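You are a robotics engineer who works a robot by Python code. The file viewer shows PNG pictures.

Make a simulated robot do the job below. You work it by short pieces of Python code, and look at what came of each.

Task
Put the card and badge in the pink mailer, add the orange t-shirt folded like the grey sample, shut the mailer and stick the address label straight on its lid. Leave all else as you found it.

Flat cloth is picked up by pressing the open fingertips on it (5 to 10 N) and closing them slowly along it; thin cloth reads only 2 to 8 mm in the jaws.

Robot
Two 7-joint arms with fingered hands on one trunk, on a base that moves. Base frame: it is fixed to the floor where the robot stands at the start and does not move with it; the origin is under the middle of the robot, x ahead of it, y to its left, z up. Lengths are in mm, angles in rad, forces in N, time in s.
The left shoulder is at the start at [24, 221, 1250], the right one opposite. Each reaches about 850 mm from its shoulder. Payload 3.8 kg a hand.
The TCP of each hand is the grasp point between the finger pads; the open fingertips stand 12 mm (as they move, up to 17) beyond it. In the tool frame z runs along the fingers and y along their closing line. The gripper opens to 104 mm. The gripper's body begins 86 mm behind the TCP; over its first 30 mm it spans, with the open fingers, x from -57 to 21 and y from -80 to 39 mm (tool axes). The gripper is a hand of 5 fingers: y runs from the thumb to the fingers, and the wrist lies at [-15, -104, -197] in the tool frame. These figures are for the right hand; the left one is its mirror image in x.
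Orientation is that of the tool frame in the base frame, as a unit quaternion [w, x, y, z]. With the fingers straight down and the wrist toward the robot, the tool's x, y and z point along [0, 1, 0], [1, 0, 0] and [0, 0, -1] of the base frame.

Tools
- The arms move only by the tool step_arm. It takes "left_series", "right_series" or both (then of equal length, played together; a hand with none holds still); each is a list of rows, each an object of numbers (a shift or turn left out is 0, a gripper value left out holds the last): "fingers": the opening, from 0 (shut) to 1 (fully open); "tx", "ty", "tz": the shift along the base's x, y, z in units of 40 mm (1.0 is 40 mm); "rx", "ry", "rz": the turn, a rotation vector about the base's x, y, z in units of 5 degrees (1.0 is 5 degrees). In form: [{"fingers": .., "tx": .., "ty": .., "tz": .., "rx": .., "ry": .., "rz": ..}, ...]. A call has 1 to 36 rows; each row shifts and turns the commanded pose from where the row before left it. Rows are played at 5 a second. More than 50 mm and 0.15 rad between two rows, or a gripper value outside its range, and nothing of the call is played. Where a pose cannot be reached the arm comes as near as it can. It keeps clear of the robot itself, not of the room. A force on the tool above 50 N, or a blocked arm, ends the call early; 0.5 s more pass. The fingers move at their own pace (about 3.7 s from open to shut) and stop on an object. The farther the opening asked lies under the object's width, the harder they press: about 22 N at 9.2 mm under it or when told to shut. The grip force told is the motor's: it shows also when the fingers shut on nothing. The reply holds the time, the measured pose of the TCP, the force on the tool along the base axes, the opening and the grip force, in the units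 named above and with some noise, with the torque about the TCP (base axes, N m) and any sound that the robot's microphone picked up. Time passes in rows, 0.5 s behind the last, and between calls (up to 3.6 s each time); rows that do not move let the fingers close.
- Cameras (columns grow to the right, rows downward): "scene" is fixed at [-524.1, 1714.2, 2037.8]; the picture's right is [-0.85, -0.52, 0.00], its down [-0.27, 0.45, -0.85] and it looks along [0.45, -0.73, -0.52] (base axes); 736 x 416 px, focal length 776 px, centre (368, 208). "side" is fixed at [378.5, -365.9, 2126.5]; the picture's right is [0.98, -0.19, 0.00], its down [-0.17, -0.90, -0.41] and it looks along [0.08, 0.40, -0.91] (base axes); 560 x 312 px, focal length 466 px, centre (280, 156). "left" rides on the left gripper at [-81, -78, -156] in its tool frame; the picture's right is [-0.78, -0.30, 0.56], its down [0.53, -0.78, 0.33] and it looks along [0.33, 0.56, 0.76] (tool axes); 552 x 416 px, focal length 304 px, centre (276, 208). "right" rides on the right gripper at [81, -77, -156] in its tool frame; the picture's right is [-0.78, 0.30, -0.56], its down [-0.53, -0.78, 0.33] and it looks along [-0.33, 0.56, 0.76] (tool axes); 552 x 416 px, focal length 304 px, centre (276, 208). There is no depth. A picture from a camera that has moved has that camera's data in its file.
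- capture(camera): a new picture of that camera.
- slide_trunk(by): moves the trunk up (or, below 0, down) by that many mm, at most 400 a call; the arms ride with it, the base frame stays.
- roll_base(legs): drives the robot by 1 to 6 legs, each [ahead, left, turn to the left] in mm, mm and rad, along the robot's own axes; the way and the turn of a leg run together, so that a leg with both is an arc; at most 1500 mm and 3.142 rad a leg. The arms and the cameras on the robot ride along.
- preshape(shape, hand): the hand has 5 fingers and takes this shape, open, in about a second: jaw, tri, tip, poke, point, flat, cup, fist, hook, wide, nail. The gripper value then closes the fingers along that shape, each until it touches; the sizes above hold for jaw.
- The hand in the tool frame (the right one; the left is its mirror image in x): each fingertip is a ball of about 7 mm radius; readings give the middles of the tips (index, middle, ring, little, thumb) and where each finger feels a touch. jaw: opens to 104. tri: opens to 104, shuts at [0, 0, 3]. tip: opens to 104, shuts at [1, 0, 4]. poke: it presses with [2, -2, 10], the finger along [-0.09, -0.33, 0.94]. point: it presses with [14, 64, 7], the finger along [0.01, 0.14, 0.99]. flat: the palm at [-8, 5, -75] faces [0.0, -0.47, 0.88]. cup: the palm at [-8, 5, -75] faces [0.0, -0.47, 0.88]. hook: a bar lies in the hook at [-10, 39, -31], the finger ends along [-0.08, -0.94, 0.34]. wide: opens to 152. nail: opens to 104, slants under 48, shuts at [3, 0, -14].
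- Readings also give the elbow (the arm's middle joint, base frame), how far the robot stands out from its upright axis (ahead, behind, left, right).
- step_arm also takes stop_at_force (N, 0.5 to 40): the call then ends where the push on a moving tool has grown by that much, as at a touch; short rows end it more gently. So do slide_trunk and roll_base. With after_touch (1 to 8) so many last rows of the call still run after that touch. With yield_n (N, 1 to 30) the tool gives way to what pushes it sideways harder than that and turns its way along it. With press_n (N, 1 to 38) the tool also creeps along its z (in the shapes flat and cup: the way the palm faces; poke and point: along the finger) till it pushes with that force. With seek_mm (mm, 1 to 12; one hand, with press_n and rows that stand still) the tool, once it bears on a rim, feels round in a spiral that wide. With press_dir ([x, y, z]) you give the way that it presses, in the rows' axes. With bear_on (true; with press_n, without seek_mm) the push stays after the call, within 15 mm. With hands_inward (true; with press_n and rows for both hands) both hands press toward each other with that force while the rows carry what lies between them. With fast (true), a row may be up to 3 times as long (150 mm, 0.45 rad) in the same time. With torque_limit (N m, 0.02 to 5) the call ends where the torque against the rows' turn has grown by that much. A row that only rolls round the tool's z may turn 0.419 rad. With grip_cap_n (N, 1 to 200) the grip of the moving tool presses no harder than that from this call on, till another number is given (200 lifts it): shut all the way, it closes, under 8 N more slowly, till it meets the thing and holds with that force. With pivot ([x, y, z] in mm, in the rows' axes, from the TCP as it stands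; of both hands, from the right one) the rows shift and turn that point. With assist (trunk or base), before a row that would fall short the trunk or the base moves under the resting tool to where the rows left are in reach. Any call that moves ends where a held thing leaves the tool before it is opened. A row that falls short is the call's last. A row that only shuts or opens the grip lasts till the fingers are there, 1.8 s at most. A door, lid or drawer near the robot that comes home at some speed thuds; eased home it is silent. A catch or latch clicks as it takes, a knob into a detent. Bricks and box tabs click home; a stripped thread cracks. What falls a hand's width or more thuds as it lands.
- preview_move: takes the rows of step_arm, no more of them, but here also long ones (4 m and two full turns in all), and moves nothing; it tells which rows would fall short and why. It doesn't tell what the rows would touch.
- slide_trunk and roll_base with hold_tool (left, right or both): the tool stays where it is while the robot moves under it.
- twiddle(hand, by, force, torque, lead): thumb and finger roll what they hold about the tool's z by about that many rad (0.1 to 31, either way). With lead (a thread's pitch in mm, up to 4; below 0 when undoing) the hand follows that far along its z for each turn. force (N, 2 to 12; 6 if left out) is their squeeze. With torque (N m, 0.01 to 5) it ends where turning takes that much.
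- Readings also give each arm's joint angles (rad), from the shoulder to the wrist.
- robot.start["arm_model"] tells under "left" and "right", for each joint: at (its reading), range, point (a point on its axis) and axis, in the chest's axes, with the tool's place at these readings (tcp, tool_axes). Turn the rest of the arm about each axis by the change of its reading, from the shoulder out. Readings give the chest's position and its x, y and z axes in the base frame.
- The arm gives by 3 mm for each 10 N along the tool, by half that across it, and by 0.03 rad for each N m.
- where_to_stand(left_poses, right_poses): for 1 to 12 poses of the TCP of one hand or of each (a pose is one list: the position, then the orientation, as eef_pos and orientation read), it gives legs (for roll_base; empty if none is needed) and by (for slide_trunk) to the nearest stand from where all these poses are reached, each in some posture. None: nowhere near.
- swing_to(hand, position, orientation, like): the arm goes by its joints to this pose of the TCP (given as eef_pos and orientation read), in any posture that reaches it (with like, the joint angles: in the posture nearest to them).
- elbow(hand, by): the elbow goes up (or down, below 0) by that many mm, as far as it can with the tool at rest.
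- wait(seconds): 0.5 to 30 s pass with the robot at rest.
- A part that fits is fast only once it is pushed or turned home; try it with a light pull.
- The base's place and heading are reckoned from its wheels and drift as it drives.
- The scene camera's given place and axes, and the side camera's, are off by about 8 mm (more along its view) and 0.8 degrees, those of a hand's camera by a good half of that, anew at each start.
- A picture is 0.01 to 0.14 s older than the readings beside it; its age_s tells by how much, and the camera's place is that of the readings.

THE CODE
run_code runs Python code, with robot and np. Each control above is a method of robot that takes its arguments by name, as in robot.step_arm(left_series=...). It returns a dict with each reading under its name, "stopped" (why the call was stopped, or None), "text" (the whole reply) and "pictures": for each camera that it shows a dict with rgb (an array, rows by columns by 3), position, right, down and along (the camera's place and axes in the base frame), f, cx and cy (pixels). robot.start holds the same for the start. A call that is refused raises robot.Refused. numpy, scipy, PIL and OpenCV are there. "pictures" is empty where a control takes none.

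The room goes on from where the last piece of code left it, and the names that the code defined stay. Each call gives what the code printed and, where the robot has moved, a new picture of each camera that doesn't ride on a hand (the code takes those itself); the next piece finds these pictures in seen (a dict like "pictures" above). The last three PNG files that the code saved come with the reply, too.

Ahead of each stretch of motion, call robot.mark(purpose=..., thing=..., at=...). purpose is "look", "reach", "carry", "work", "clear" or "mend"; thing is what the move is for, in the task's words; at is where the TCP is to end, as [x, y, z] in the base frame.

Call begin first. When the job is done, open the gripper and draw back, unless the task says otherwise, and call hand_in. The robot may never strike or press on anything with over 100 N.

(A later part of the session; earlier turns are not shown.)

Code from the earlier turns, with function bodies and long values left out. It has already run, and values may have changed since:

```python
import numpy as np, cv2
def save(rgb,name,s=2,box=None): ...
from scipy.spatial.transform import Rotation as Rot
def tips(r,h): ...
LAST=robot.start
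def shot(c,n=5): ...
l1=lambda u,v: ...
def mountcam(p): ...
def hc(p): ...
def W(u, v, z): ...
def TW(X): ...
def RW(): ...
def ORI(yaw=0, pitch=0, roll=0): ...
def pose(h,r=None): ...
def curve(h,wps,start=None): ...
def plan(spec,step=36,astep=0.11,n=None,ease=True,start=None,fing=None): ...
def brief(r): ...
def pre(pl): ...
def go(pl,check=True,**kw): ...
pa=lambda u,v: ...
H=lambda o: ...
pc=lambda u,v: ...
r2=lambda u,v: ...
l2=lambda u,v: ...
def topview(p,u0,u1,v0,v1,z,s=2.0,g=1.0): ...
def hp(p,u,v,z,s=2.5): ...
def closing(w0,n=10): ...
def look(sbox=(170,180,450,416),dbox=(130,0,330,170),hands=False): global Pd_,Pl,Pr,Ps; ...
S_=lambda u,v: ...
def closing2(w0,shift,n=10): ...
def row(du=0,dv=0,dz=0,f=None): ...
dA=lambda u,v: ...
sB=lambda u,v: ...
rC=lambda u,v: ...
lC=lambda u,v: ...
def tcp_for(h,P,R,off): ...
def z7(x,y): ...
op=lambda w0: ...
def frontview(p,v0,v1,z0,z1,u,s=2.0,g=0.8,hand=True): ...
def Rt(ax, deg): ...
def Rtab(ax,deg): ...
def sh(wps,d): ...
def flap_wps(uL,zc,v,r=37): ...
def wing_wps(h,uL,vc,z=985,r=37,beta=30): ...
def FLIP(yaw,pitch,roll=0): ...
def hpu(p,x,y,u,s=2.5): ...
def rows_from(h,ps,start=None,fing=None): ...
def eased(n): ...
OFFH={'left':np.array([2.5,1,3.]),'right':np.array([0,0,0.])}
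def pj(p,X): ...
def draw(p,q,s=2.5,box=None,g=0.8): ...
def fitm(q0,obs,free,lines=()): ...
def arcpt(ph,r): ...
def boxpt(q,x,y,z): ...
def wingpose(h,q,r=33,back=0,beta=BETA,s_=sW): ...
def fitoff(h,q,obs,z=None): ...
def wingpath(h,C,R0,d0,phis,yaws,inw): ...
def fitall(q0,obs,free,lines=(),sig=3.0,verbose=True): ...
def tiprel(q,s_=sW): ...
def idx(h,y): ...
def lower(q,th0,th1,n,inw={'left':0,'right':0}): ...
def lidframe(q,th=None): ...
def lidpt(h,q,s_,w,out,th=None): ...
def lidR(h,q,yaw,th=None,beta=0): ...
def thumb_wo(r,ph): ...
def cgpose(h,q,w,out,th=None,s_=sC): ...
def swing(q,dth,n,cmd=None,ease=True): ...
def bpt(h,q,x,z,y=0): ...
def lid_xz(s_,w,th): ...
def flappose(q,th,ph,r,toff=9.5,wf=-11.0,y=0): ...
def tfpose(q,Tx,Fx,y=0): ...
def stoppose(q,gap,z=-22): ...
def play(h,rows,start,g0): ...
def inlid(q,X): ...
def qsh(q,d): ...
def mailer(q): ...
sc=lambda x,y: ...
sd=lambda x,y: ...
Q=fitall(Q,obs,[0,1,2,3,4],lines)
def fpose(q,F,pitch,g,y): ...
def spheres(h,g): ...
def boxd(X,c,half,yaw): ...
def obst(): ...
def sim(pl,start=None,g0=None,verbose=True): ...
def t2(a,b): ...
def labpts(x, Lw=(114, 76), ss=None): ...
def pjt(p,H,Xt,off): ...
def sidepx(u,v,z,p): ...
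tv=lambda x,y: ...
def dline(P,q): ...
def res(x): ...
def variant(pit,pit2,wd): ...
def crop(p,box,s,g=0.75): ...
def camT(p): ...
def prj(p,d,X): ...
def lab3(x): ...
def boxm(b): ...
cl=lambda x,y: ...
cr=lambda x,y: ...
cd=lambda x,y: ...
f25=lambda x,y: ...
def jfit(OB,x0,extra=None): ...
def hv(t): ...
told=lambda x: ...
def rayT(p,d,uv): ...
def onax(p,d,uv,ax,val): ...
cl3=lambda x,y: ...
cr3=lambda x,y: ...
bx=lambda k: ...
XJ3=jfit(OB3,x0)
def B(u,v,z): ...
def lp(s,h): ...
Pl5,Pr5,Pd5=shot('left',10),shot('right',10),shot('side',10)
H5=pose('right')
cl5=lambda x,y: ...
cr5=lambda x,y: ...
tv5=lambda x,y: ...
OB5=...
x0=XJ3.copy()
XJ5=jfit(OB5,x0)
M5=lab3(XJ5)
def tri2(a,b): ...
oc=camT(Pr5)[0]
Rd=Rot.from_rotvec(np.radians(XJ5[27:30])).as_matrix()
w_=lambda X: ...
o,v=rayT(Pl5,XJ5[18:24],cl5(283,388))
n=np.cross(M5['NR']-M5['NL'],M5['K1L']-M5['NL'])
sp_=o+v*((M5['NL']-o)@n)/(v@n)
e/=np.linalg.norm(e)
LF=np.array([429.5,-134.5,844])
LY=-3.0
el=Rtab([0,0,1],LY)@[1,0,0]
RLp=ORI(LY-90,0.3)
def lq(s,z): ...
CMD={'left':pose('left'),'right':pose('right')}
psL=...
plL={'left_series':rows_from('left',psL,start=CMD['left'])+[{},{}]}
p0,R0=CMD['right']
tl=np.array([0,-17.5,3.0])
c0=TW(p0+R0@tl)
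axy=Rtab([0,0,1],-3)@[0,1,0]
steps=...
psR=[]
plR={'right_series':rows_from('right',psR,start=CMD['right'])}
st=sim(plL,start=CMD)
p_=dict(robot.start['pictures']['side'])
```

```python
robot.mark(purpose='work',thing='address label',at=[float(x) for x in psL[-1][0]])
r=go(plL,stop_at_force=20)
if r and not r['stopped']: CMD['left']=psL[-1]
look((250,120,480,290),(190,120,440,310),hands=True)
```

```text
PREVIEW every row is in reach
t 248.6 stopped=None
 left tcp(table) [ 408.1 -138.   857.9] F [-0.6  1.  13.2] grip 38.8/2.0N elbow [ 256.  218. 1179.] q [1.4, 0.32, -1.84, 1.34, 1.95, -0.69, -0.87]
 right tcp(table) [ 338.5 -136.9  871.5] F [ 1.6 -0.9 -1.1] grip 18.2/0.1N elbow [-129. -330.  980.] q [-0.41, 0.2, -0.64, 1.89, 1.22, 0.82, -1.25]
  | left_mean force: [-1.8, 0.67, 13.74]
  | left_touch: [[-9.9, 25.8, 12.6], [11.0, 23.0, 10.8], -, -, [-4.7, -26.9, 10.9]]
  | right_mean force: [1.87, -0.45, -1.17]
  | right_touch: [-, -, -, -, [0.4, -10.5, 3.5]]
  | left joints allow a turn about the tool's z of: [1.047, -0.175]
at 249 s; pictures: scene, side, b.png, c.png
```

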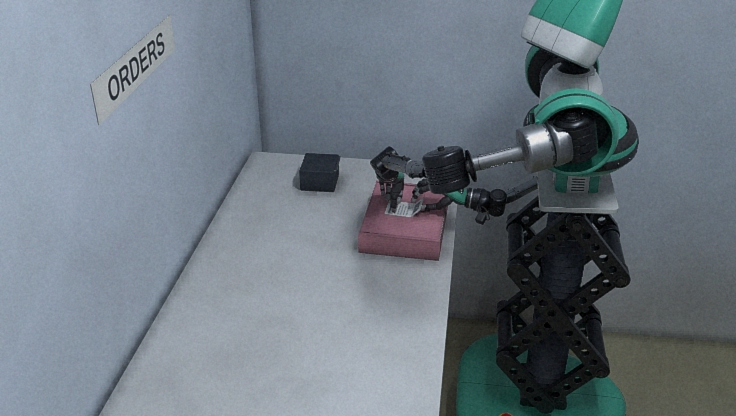

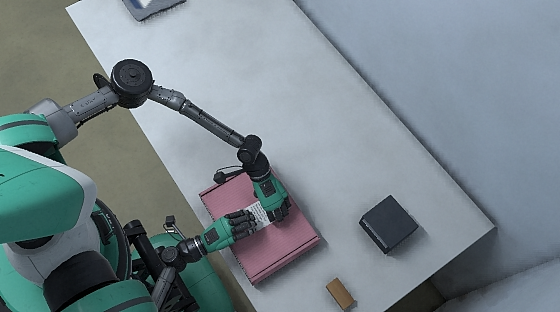

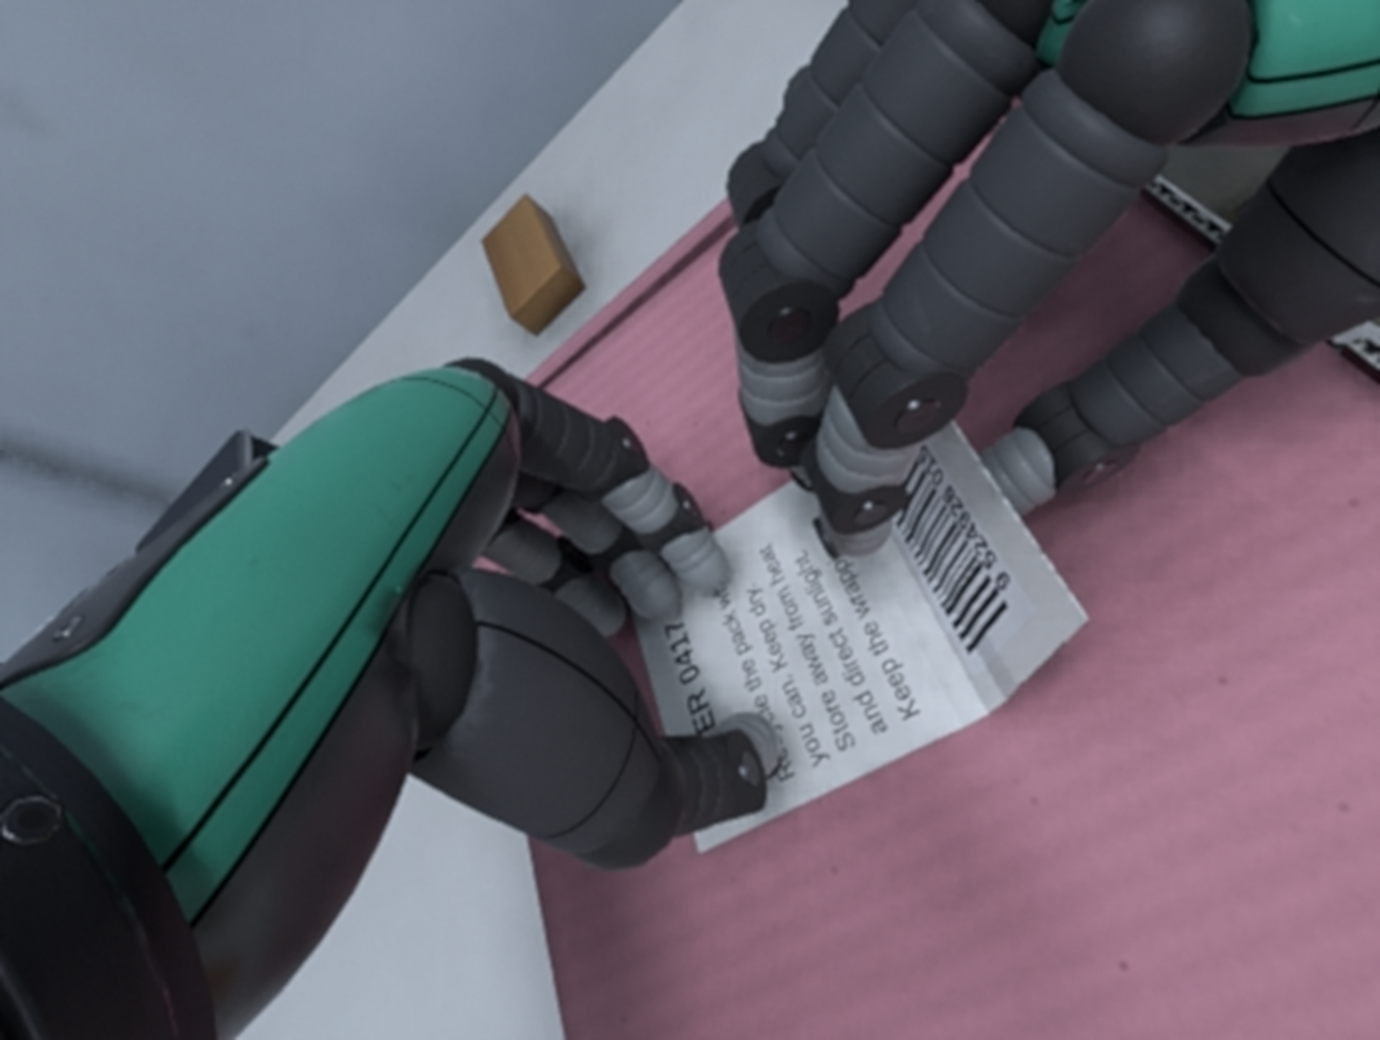

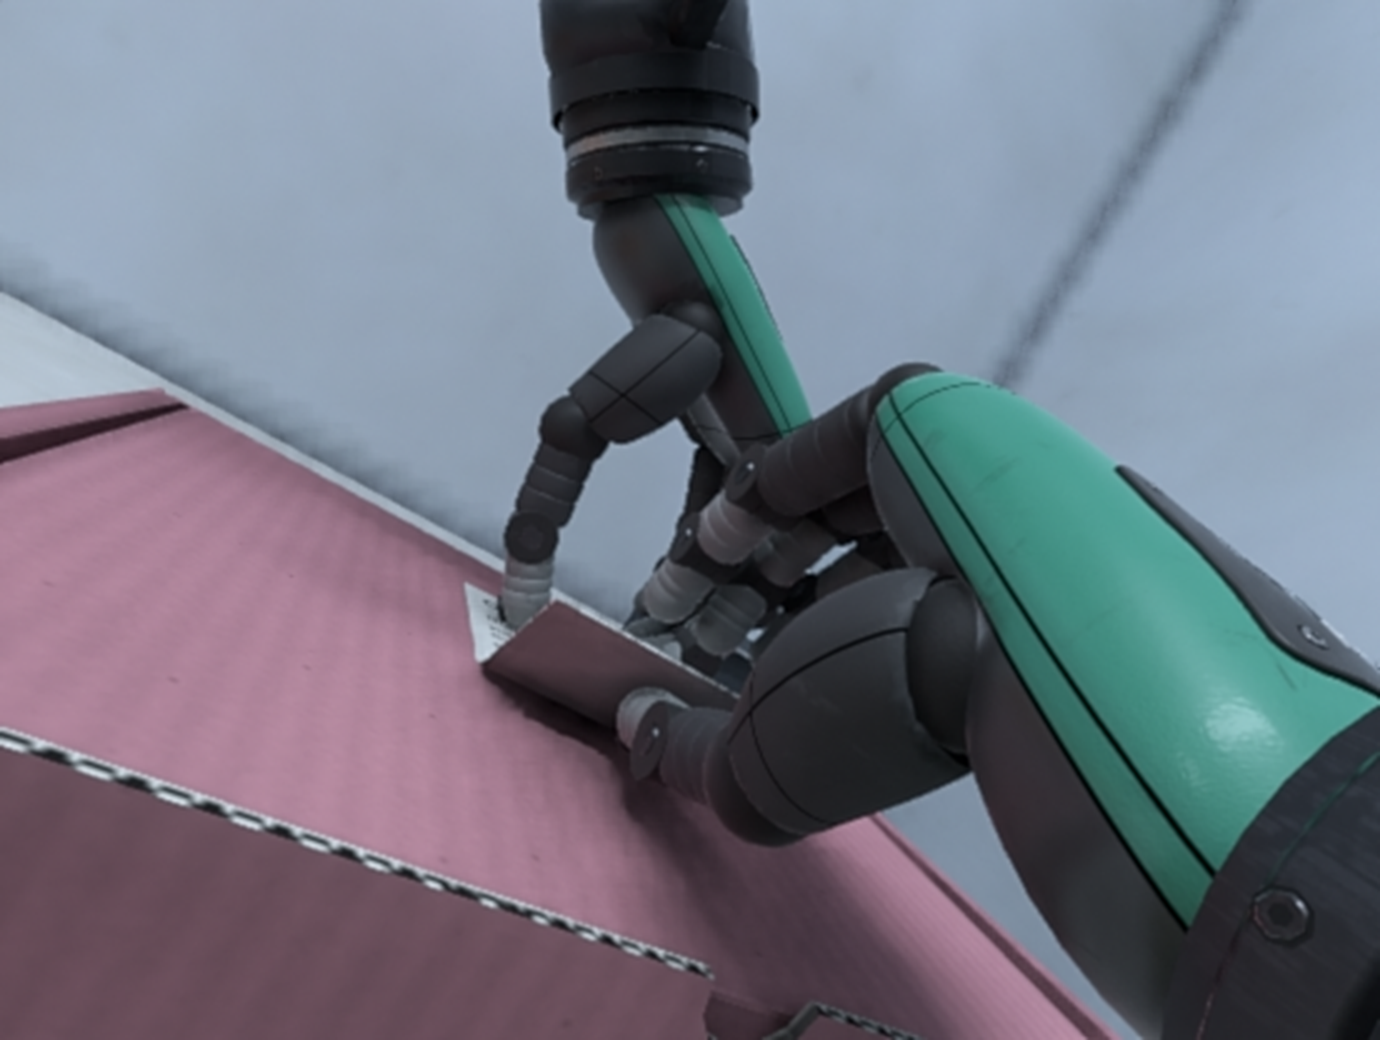

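```python
robot.mark(purpose='mend',thing='address label (thumb clings to its glue)',at=[float(x) for x in psR[4][0]])
r=go({'right_series':plR['right_series'][:5]},stop_at_force=13)
if r and not r['stopped']: CMD['right']=psR[4]
look((250,120,480,290),(190,120,440,310),hands=True)
```

```text
PREVIEW every row is in reach
t 250.7 stopped=None
 left tcp(table) [ 407.9 -138.5  858.1] F [-0.8  0.6 14. ] grip 38.5/0.1N elbow [ 256.  218. 1178.] q [1.4, 0.32, -1.84, 1.34, 1.95, -0.69, -0.87]
 right tcp(table) [ 339.1 -137.7  873.1] F [ 0.5 -0.   0.3] grip 13.3/0.1N elbow [-122. -331.  978.] q [-0.39, 0.21, -0.63, 2.11, 1.94, 0.84, -1.94]
  | left_touch: [[-10.0, 25.2, 11.7], [11.5, 23.6, 12.1], -, -, [-3.8, -27.2, 11.5]]
  | right joints allow a turn about the tool's z of: [0.175, -1.047]
at 251 s; pictures: scene, side, b.png, c.png
```

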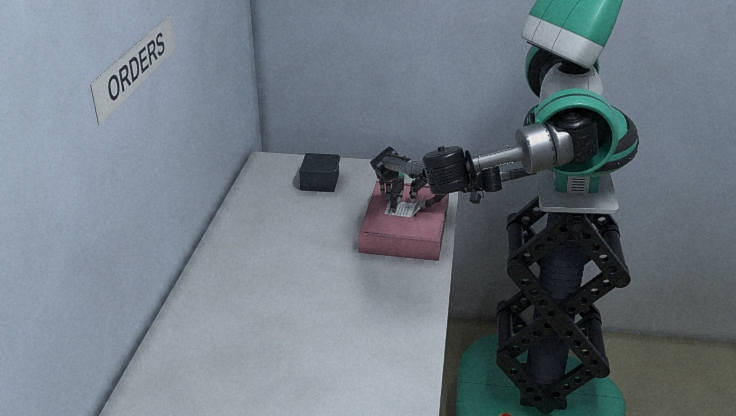

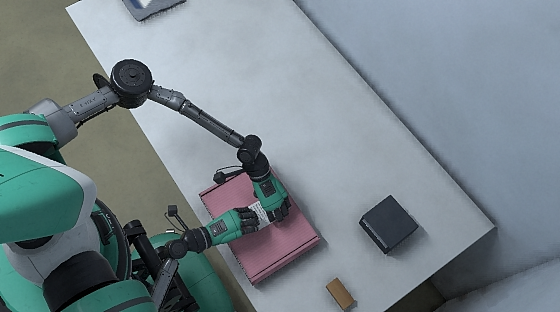

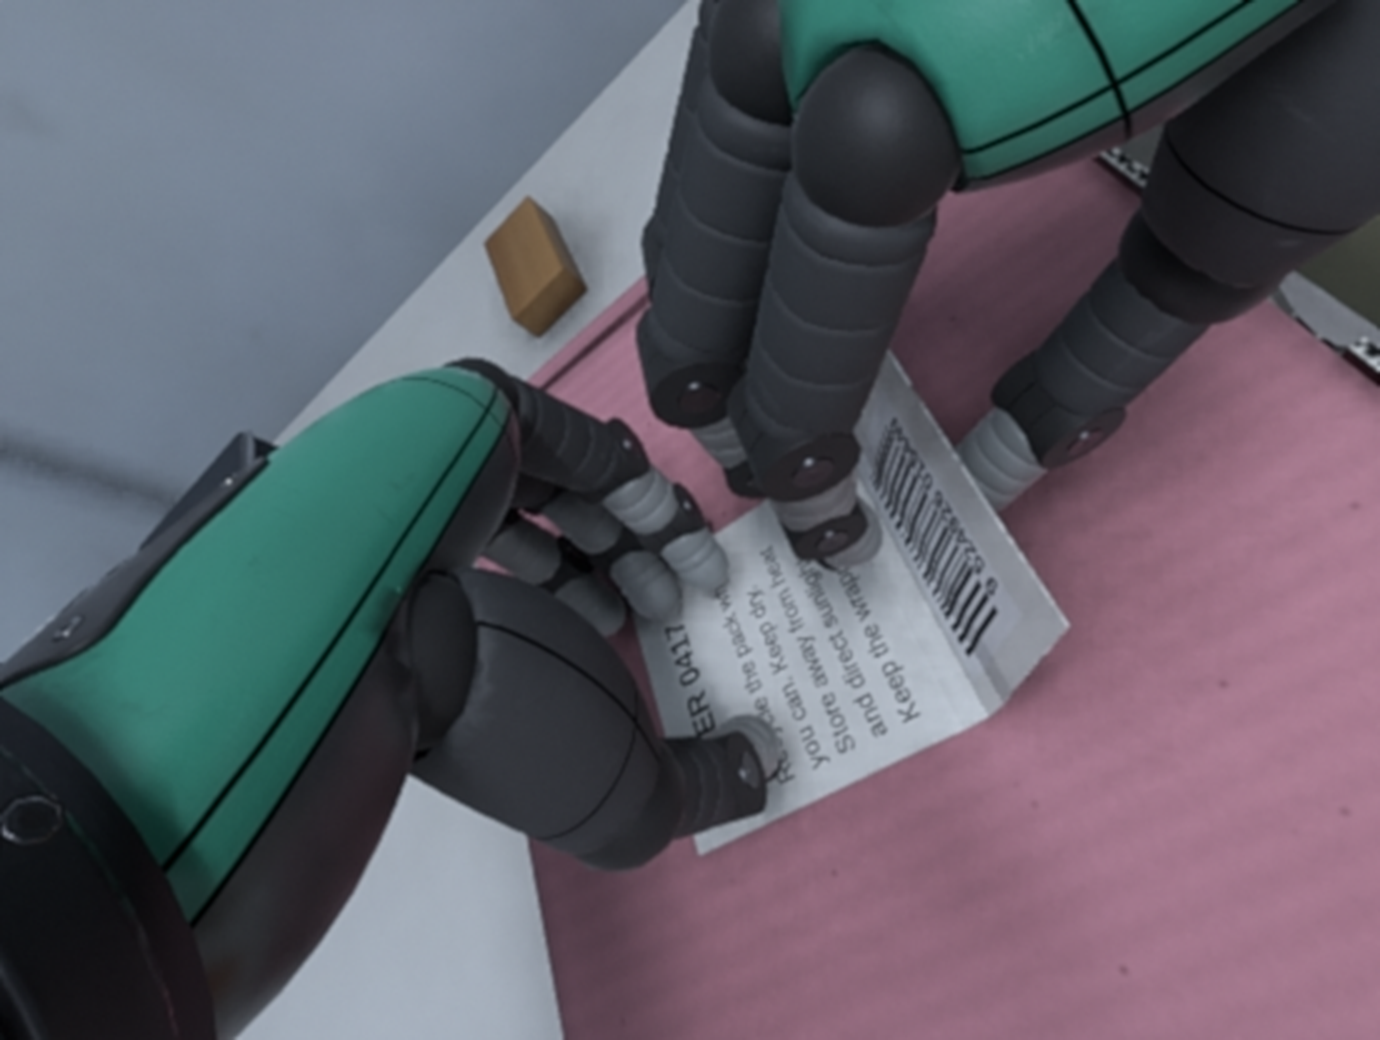

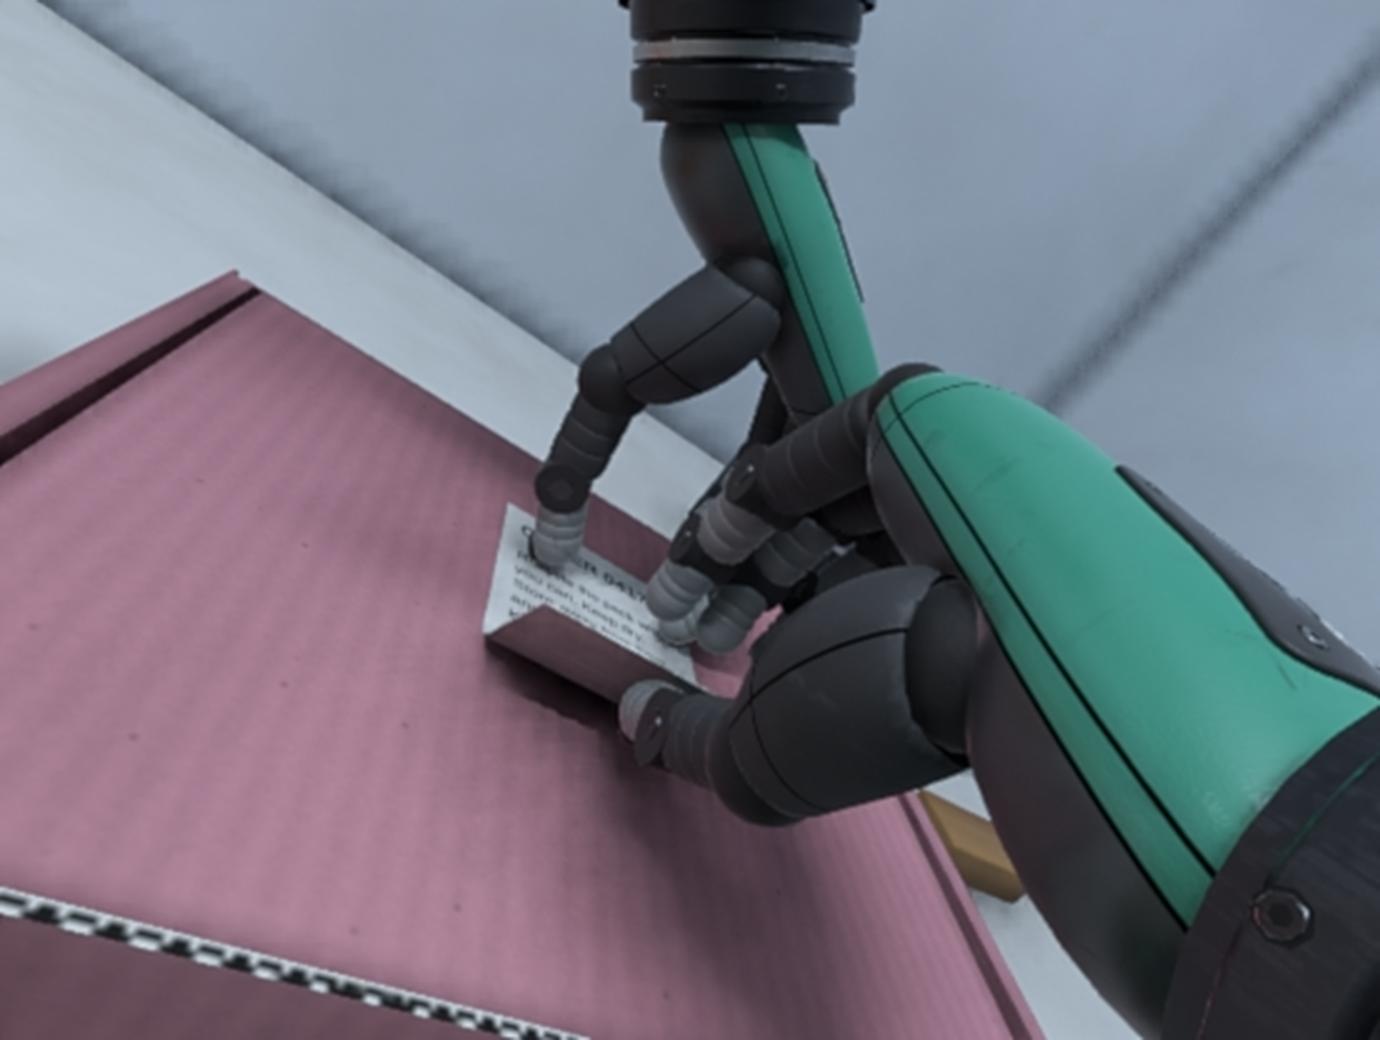

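```python
psR2=[]
for dp,bk,up in [(22,8,4),(24,13,4),(26,18,4.3),(27,23,5),(28,28,6),(28,32,9)]:
    Rn=Rt(axy,dp)@R0; psR2.append((W(*(c0-el*bk+[0,0,up]))-Rn@tl,Rn))
robot.mark(purpose='clear',thing='address label',at=[float(x) for x in psR2[-1][0]])
r=go({'right_series':rows_from('right',psR2,start=CMD['right'])},stop_at_force=5)
if r and not r['stopped']: CMD['right']=psR2[-1]
look((250,120,480,290),(190,120,440,310),hands=True)
```

```text
PREVIEW every row is in reach
t 252.3 stopped=None
 left tcp(table) [ 407.9 -138.5  858.1] F [-0.2  0.4 13.4] grip 38.5/0.2N elbow [ 256.  219. 1178.] q [1.4, 0.32, -1.84, 1.34, 1.95, -0.69, -0.87]
 right tcp(table) [ 313.6 -135.5  876. ] F [ 0.1 -0.3  0.1] grip 13.3/0.1N elbow [-125. -337.  979.] q [-0.4, 0.23, -0.67, 2.22, 2.14, 0.97, -2.11]
  | left_touch: [[-10.2, 26.2, 11.9], [11.2, 23.5, 11.8], -, -, [-4.0, -26.9, 10.7]]
  | right joints allow a turn about the tool's z of: [0.0, -0.873]
at 252 s; pictures: scene, side, b.png, c.png
```

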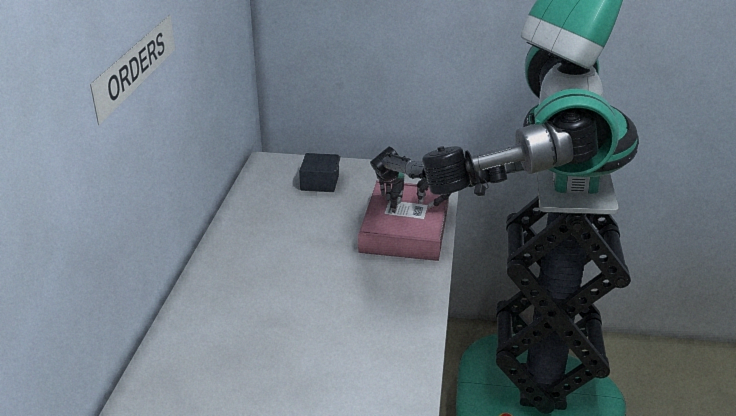

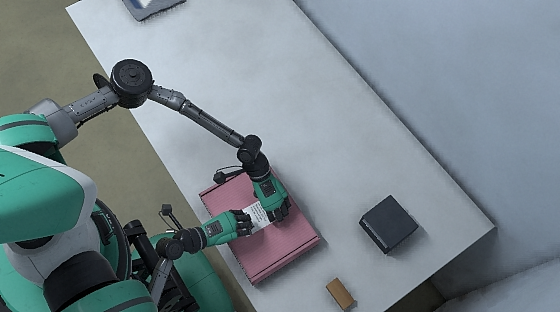

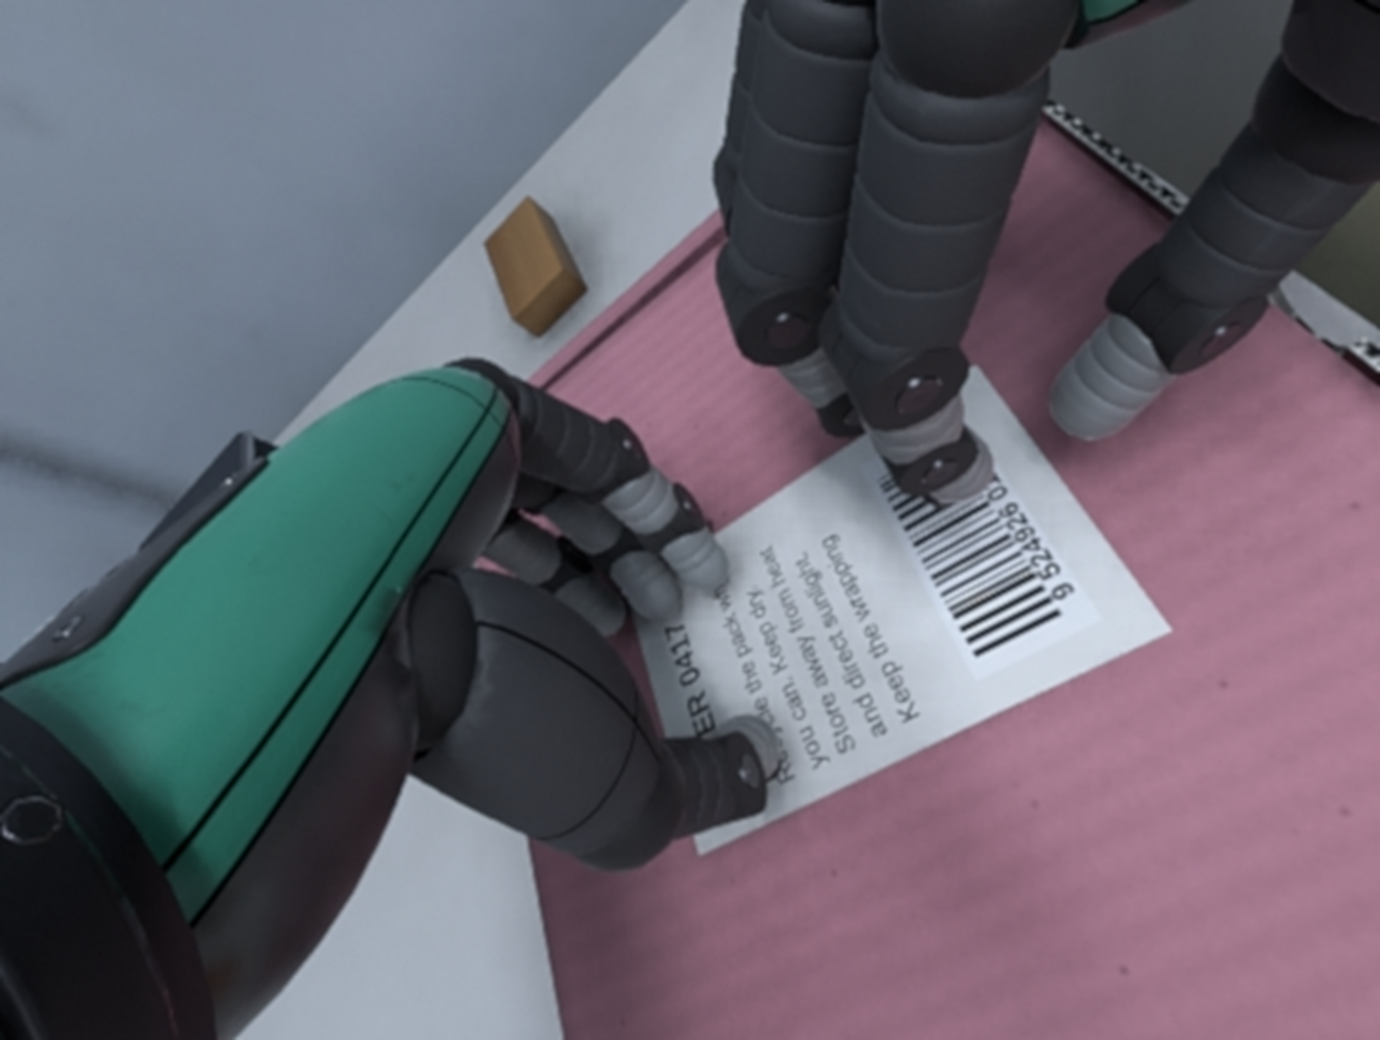

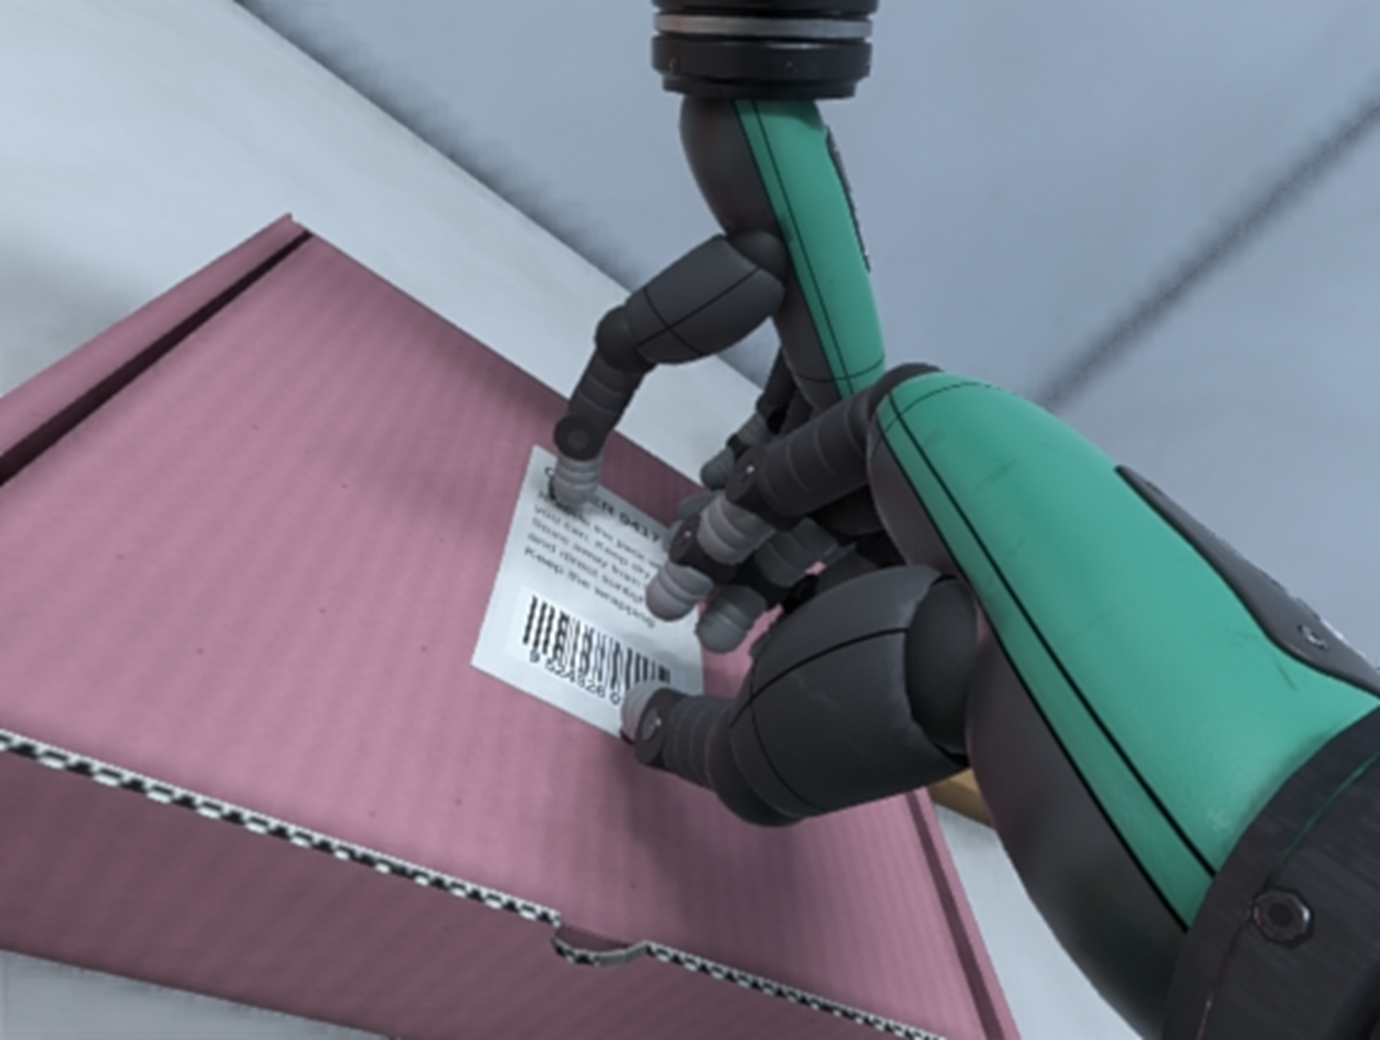

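```python
away={'right':[(W(314,-150,905),ORI(-3,29)),(W(330,-215,945),ORI(6,30)),(W(350,-320,985),ORI(16,30))]}
pR=plan(away,step=34,start=CMD,fing={'right':[(0.15,1.0)]})['right_series']
seq=[(24,857),(26,865),(38,869),(54,867),(60,861.5),(60,856),(60,852.5),(60,852.5),(60,852.5),
     (60,858),(63,866),(77,868.5),(92,866),(97,860.5),(97,855),(97,851.8),(97,851.8),(97,851.8),(97,851.8)]
psL=[(lq(s,z),RLp) for s,z in seq]
rl=rows_from('left',psL,start=CMD['left'])
pl={'left_series':rl,'right_series':pR+[{}]*(len(rl)-len(pR))}
print(len(pR)); sim(pl,start=CMD); pre(pl)
```

```text
9
 0 | l [407.0, -137.0, 857.0] g 38 mailer -5(#0) | r [314.0, -142.0, 889.0] g 13 mailer 27(#12) | hh 42
 1 | l [405.0, -137.0, 865.0] g 38 mailer 3(#0) | r [315.0, -156.0, 912.0] g 19 mailer 48(#12) | hh 39
 2 | l [393.0, -137.0, 869.0] g 38 mailer 7(#0) | r [320.0, -180.0, 928.0] g 24 mailer 63(#12) | hh 30
 3 | l [377.0, -136.0, 867.0] g 38 mailer 5(#0) | r [328.0, -206.0, 941.0] g 30 mailer 74(#12) | hh 26
 4 | l [371.0, -135.0, 862.0] g 38 mailer -1(#0) | r [334.0, -232.0, 953.0] g 36 mailer 85(#12) | hh 50
 5 | l [371.0, -135.0, 856.0] g 38 mailer -6(#0) | r [339.0, -259.0, 965.0] g 41 mailer 95(#12) | hh 76
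 6 | l [371.0, -135.0, 852.0] g 38 mailer -10(#0) | r [344.0, -286.0, 975.0] g 47 mailer 104(#12) | hh 104
 7 | l [371.0, -135.0, 852.0] g 38 mailer -10(#0) | r [348.0, -309.0, 982.0] g 53 mailer 112(#12) | hh 124
 8 | l [371.0, -135.0, 852.0] g 38 mailer -10(#0) | r [350.0, -320.0, 985.0] g 58 mailer 117(#12) | hh 134
 9 | l [371.0, -135.0, 858.0] g 38 mailer -4(#0) | r [350.0, -320.0, 985.0] g 64 mailer 116(#12) | hh 131
10 | l [368.0, -135.0, 866.0] g 38 mailer 4(#0) | r [350.0, -320.0, 985.0] g 69 mailer 115(#12) | hh 126
11 | l [354.0, -134.0, 868.0] g 38 mailer 6(#0) | r [350.0, -320.0, 985.0] g 75 mailer 114(#12) | hh 124
12 | l [339.0, -134.0, 866.0] g 38 mailer 4(#0) | r [350.0, -320.0, 985.0] g 80 mailer 113(#12) | hh 126
13 | l [334.0, -133.0, 860.0] g 38 mailer -2(#0) | r [350.0, -320.0, 985.0] g 86 mailer 112(#12) | hh 130
14 | l [334.0, -133.0, 855.0] g 38 mailer -7(#0) | r [350.0, -320.0, 985.0] g 92 mailer 111(#12) | hh 133
15 | l [334.0, -133.0, 852.0] g 38 mailer -10(#0) | r [350.0, -320.0, 985.0] g 97 mailer 110(#12) | hh 136
16 | l [334.0, -133.0, 852.0] g 38 mailer -10(#0) | r [350.0, -320.0, 985.0] g103 mailer 109(#12) | hh 136
17 | l [334.0, -133.0, 852.0] g 38 mailer -10(#0) | r [350.0, -320.0, 985.0] g104 mailer 108(#12) | hh 137
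18 | l [334.0, -133.0, 852.0] g 38 mailer -10(#0) | r [350.0, -320.0, 985.0] g104 mailer 108(#12) | hh 137
PREVIEW right hand would fall short: row 5, 6, 7 (row 5: joint 4 at its end (1 is at the shoulder); short by 15.0 mm and 0.017 rad; another posture of the arm reaches the last pose; with assist the robot looks for a place from which the rows are in reach)
at 252 s; pictures: scene, side
```

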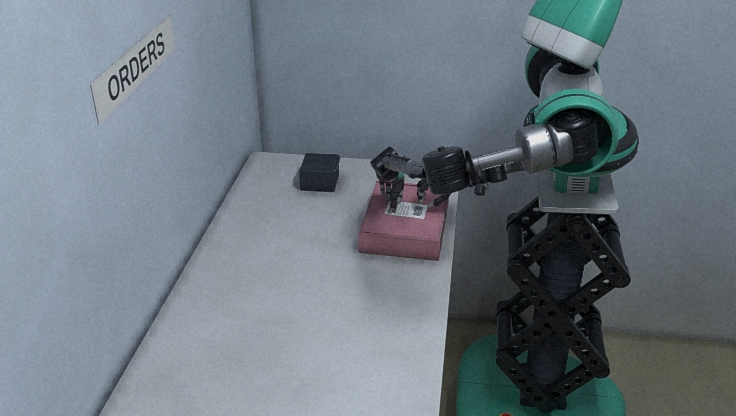

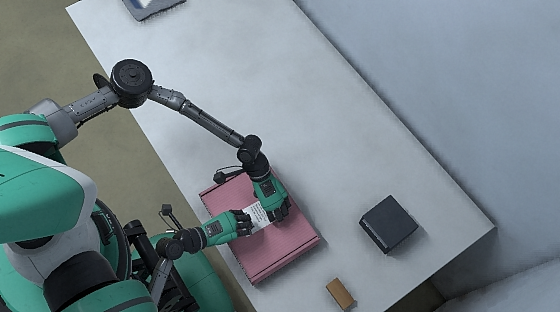

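```python
away={'right':[(W(316,-158,900),ORI(-3,31)),(W(342,-235,922),ORI(5,36)),(W(400,-345,955),ORI(14,40))]}
pR=plan(away,step=36,start=CMD,fing={'right':[(0.15,1.0)]})['right_series']; n=len(pR)
seq1=[(24,851)]*(n-6)+[(24,857),(26,865),(34,868.5),(46,869),(56,867),(60,864.5)]
ps1=[(lq(s,z),RLp) for s,z in seq1]
pl={'left_series':rows_from('left',ps1,start=CMD['left']),'right_series':pR}
sim(pl,start=CMD)
if pre(pl):
    robot.mark(purpose='clear',thing='address label',at=[float(x) for x in away['right'][-1][0]])
    r=go(pl,check=False); CMD={'left':ps1[-1],'right':away['right'][-1]}
    if not r['stopped']:
        ps2=[(lq(s,z),RLp) for s,z in [(60,859.5),(60,855),(60,852.5),(60,852.5),(60,852.5)]]
        robot.mark(purpose='work',thing='address label',at=[float(x) for x in ps2[-1][0]])
        r=go({'left_series':rows_from('left',ps2,start=CMD['left'])},check=False,stop_at_force=20); CMD['left']=ps2[-1]
    look((250,120,480,290),(190,120,440,310),hands=True)
```

```text
0 | l [407.0, -137.0, 851.0] g 38 mailer -11(#0) | r [314.0, -146.0, 889.0] g 13 mailer 26(#12) | hh 42
 1 | l [407.0, -137.0, 851.0] g 38 mailer -11(#0) | r [318.0, -169.0, 905.0] g 19 mailer 41(#12) | hh 43
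 2 | l [407.0, -137.0, 851.0] g 38 mailer -11(#0) | r [328.0, -199.0, 914.0] g 24 mailer 47(#12) | hh 40
 3 | l [407.0, -137.0, 857.0] g 38 mailer -5(#0) | r [339.0, -228.0, 920.0] g 30 mailer 52(#12) | hh 44
 4 | l [405.0, -137.0, 865.0] g 38 mailer 3(#0) | r [352.0, -257.0, 929.0] g 36 mailer 58(#12) | hh 60
 5 | l [397.0, -137.0, 868.0] g 38 mailer 6(#0) | r [365.0, -285.0, 937.0] g 41 mailer 64(#12) | hh 84
 6 | l [385.0, -136.0, 869.0] g 38 mailer 7(#0) | r [380.0, -313.0, 945.0] g 47 mailer 75(#12) | hh 107
 7 | l [375.0, -136.0, 867.0] g 38 mailer 5(#0) | r [393.0, -334.0, 952.0] g 53 mailer 88(#12) | hh 128
 8 | l [371.0, -135.0, 864.0] g 38 mailer 2(#0) | r [400.0, -345.0, 955.0] g 58 mailer 95(#12) | hh 140
PREVIEW every row is in reach
t 255.2 stopped=None
 left tcp(table) [ 371.4 -135.2  864. ] F [-0.3 -0.5 -0.1] grip 38.1/0.1N elbow [ 255.  237. 1194.] q [1.45, 0.39, -1.91, 1.53, 1.86, -0.61, -0.71]
 right tcp(table) [ 399.8 -343.6  955.6] F [ 0.5 -0.2  0. ] grip 98.0/0.0N elbow [ -77. -553. 1135.] q [-0.64, 1.12, 0.11, 2.23, 2.52, 0.3, -1.55]
  | left joints allow a turn about the tool's z of: [1.92, -0.175]
  | right joints allow a turn about the tool's z of: [2.618, -3.84]
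t 257.1 stopped=None
 left tcp(table) [ 371.9 -136.   857.6] F [-0.9  0.8 11.8] grip 41.6/0.0N elbow [ 254.  236. 1188.] q [1.43, 0.38, -1.9, 1.51, 1.86, -0.61, -0.73]
 right tcp(table) [ 399.2 -343.2  956. ] F [ 0.3 -0.   0.2] grip 98.0/0.0N elbow [ -77. -553. 1134.] q [-0.64, 1.12, 0.11, 2.23, 2.52, 0.3, -1.55]
  | left_mean force: [-0.82, 0.34, 11.66]
  | left_touch: [[-10.6, 28.1, 12.3], [10.3, 25.2, 12.0], -, -, [-4.0, -32.8, 12.3]]
  | right_mean force: [0.48, 0.31, 0.33]
  | left joints allow a turn about the tool's z of: [1.745, -0.175]
at 269 s; pictures: scene, side, b.png, c.png
```

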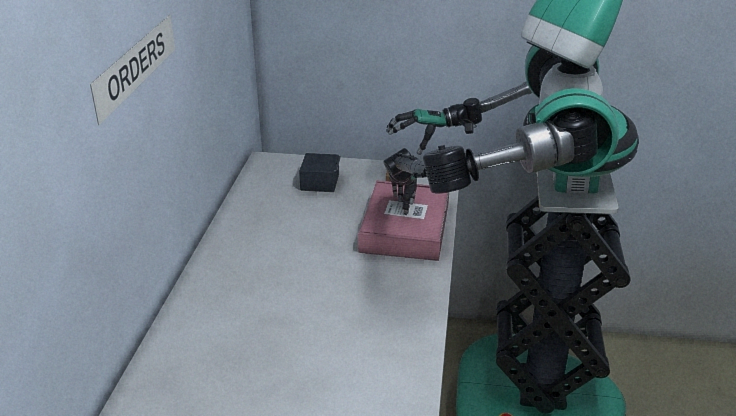

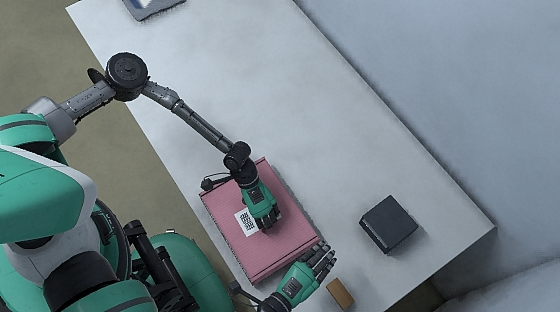

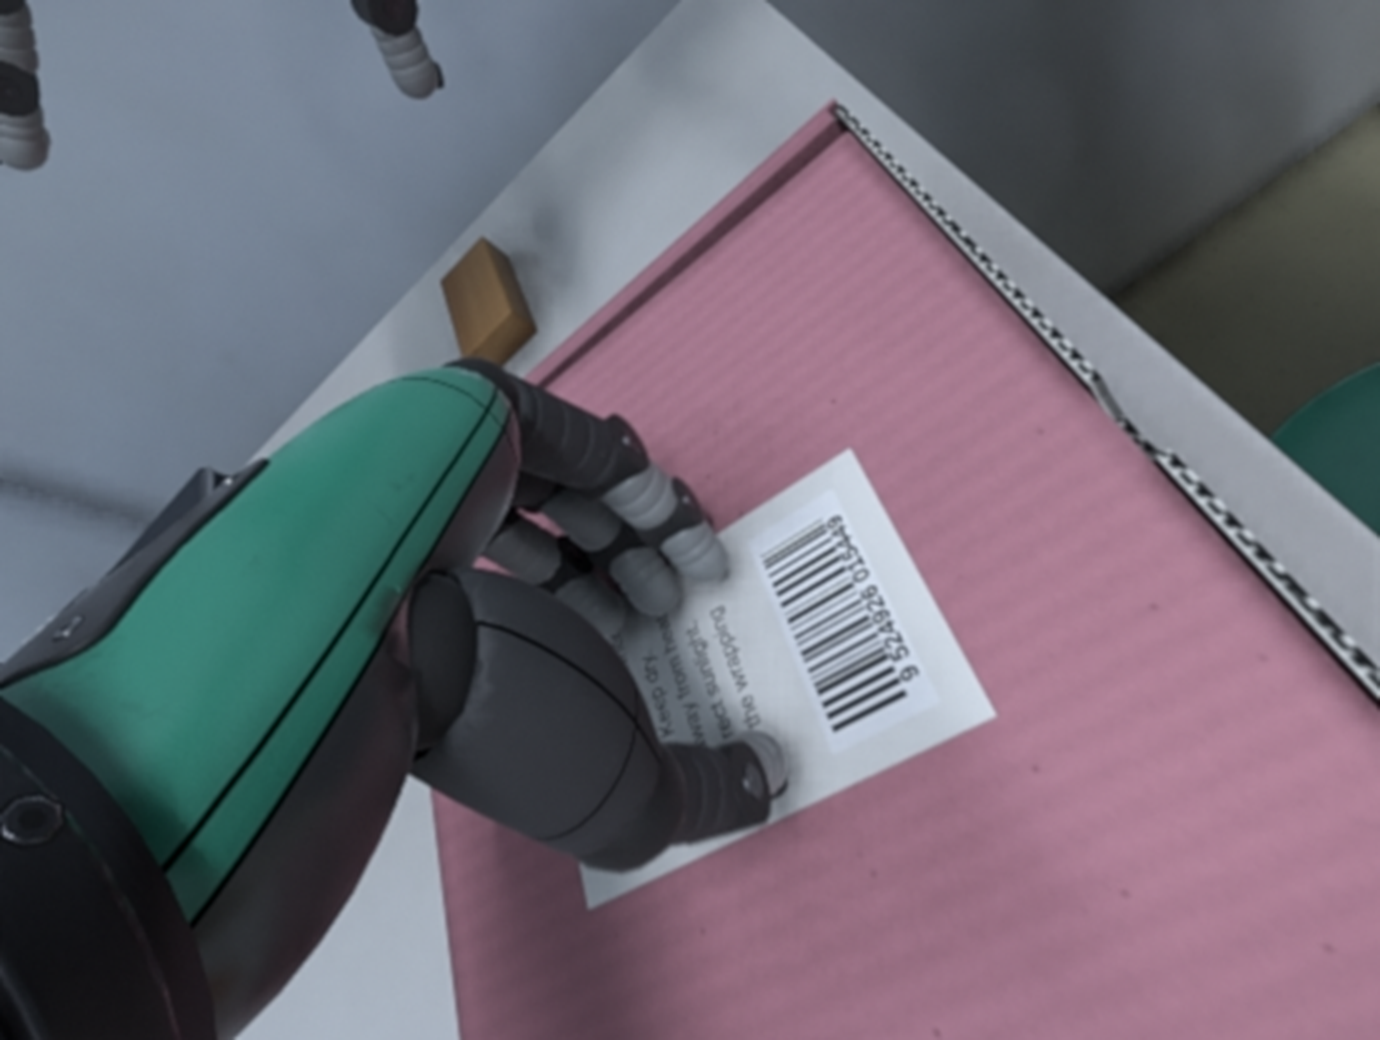

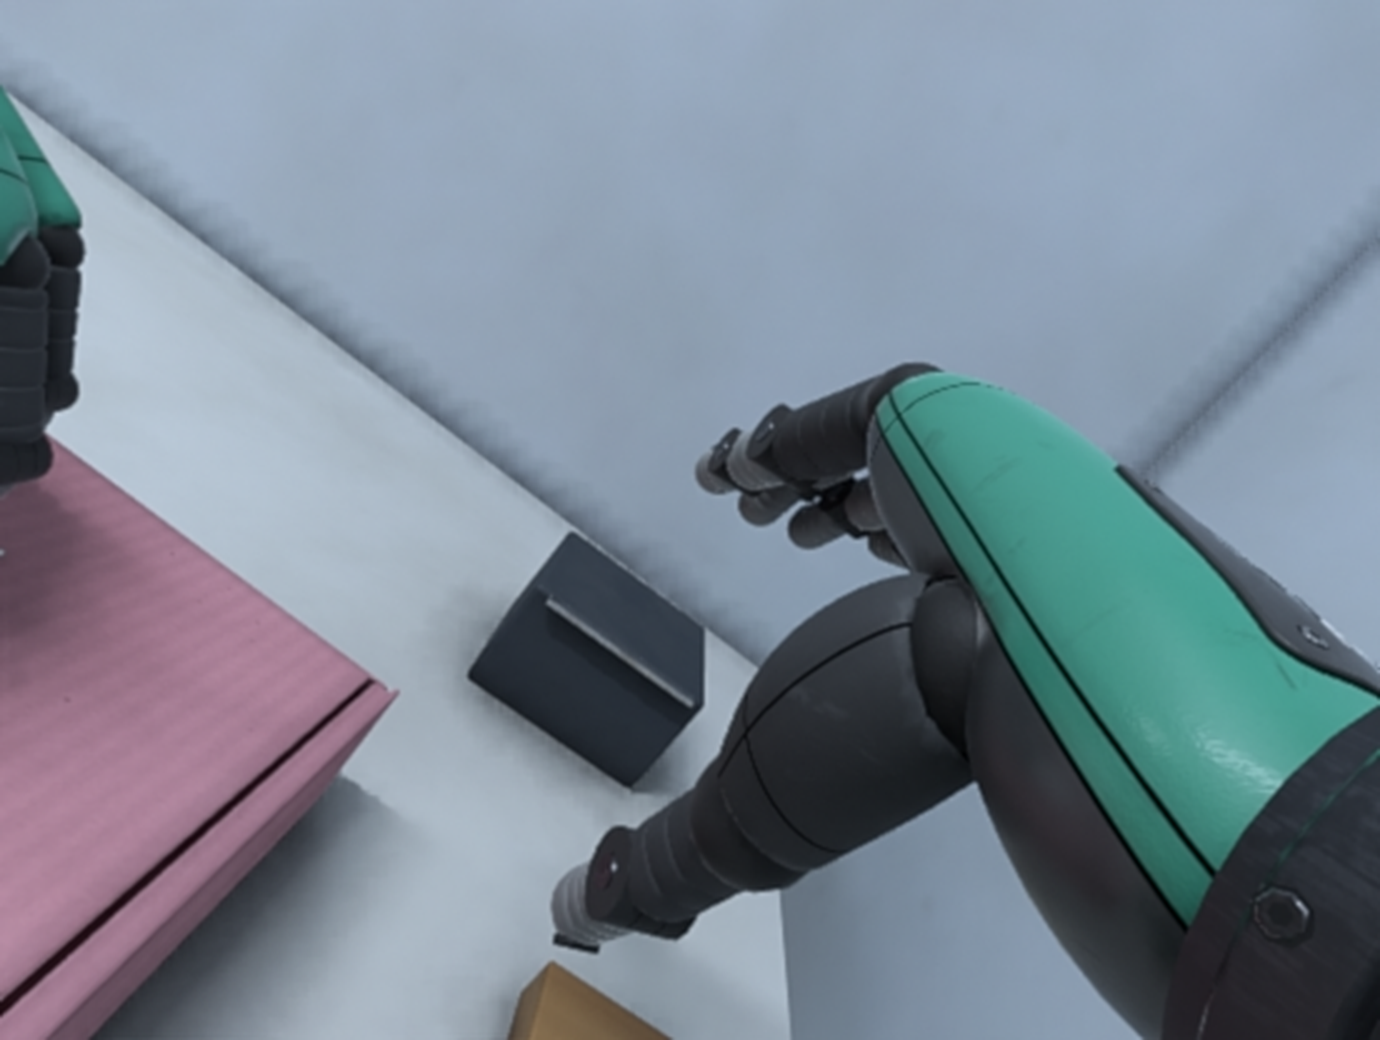

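```python
ps3=[(lq(s,z),RLp) for s,z in [(60,858),(62,866),(76,869),(91,866.5),(97,861.5),(97,857),(97,853.5),(97,852),(97,852),(97,852)]]
robot.mark(purpose='work',thing='address label',at=[float(x) for x in ps3[-1][0]])
r=go({'left_series':rows_from('left',ps3,start=CMD['left'])}); CMD['left']=ps3[-1]
Pl=shot('left',3); save(Pl['rgb'],'b.png',2.5)
```

```text
PREVIEW every row is in reach
t 272.6 stopped=None
 left tcp(table) [ 334.2 -134.   856.9] F [-0.9  0.4 10.6] grip 41.3/0.1N elbow [ 254.  246. 1203.] q [1.49, 0.41, -1.99, 1.67, 1.75, -0.52, -0.56]
 right tcp(table) [ 399.3 -343.3  955.9] F [0.7 0.3 0.4] grip 98.0/0.0N elbow [ -77. -553. 1135.] q [-0.64, 1.12, 0.11, 2.23, 2.52, 0.3, -1.55]
  | left_mean force: [-1.03, 0.11, 10.71]
  | left_touch: [[-10.3, 28.6, 11.8], [8.9, 25.6, 11.8], -, -, [-4.3, -31.5, 11.4]]
  | right_mean force: [0.43, 0.29, 0.29]
  | left joints allow a turn about the tool's z of: [2.618, 0.0]
at 275 s; pictures: scene, side, b.png
```

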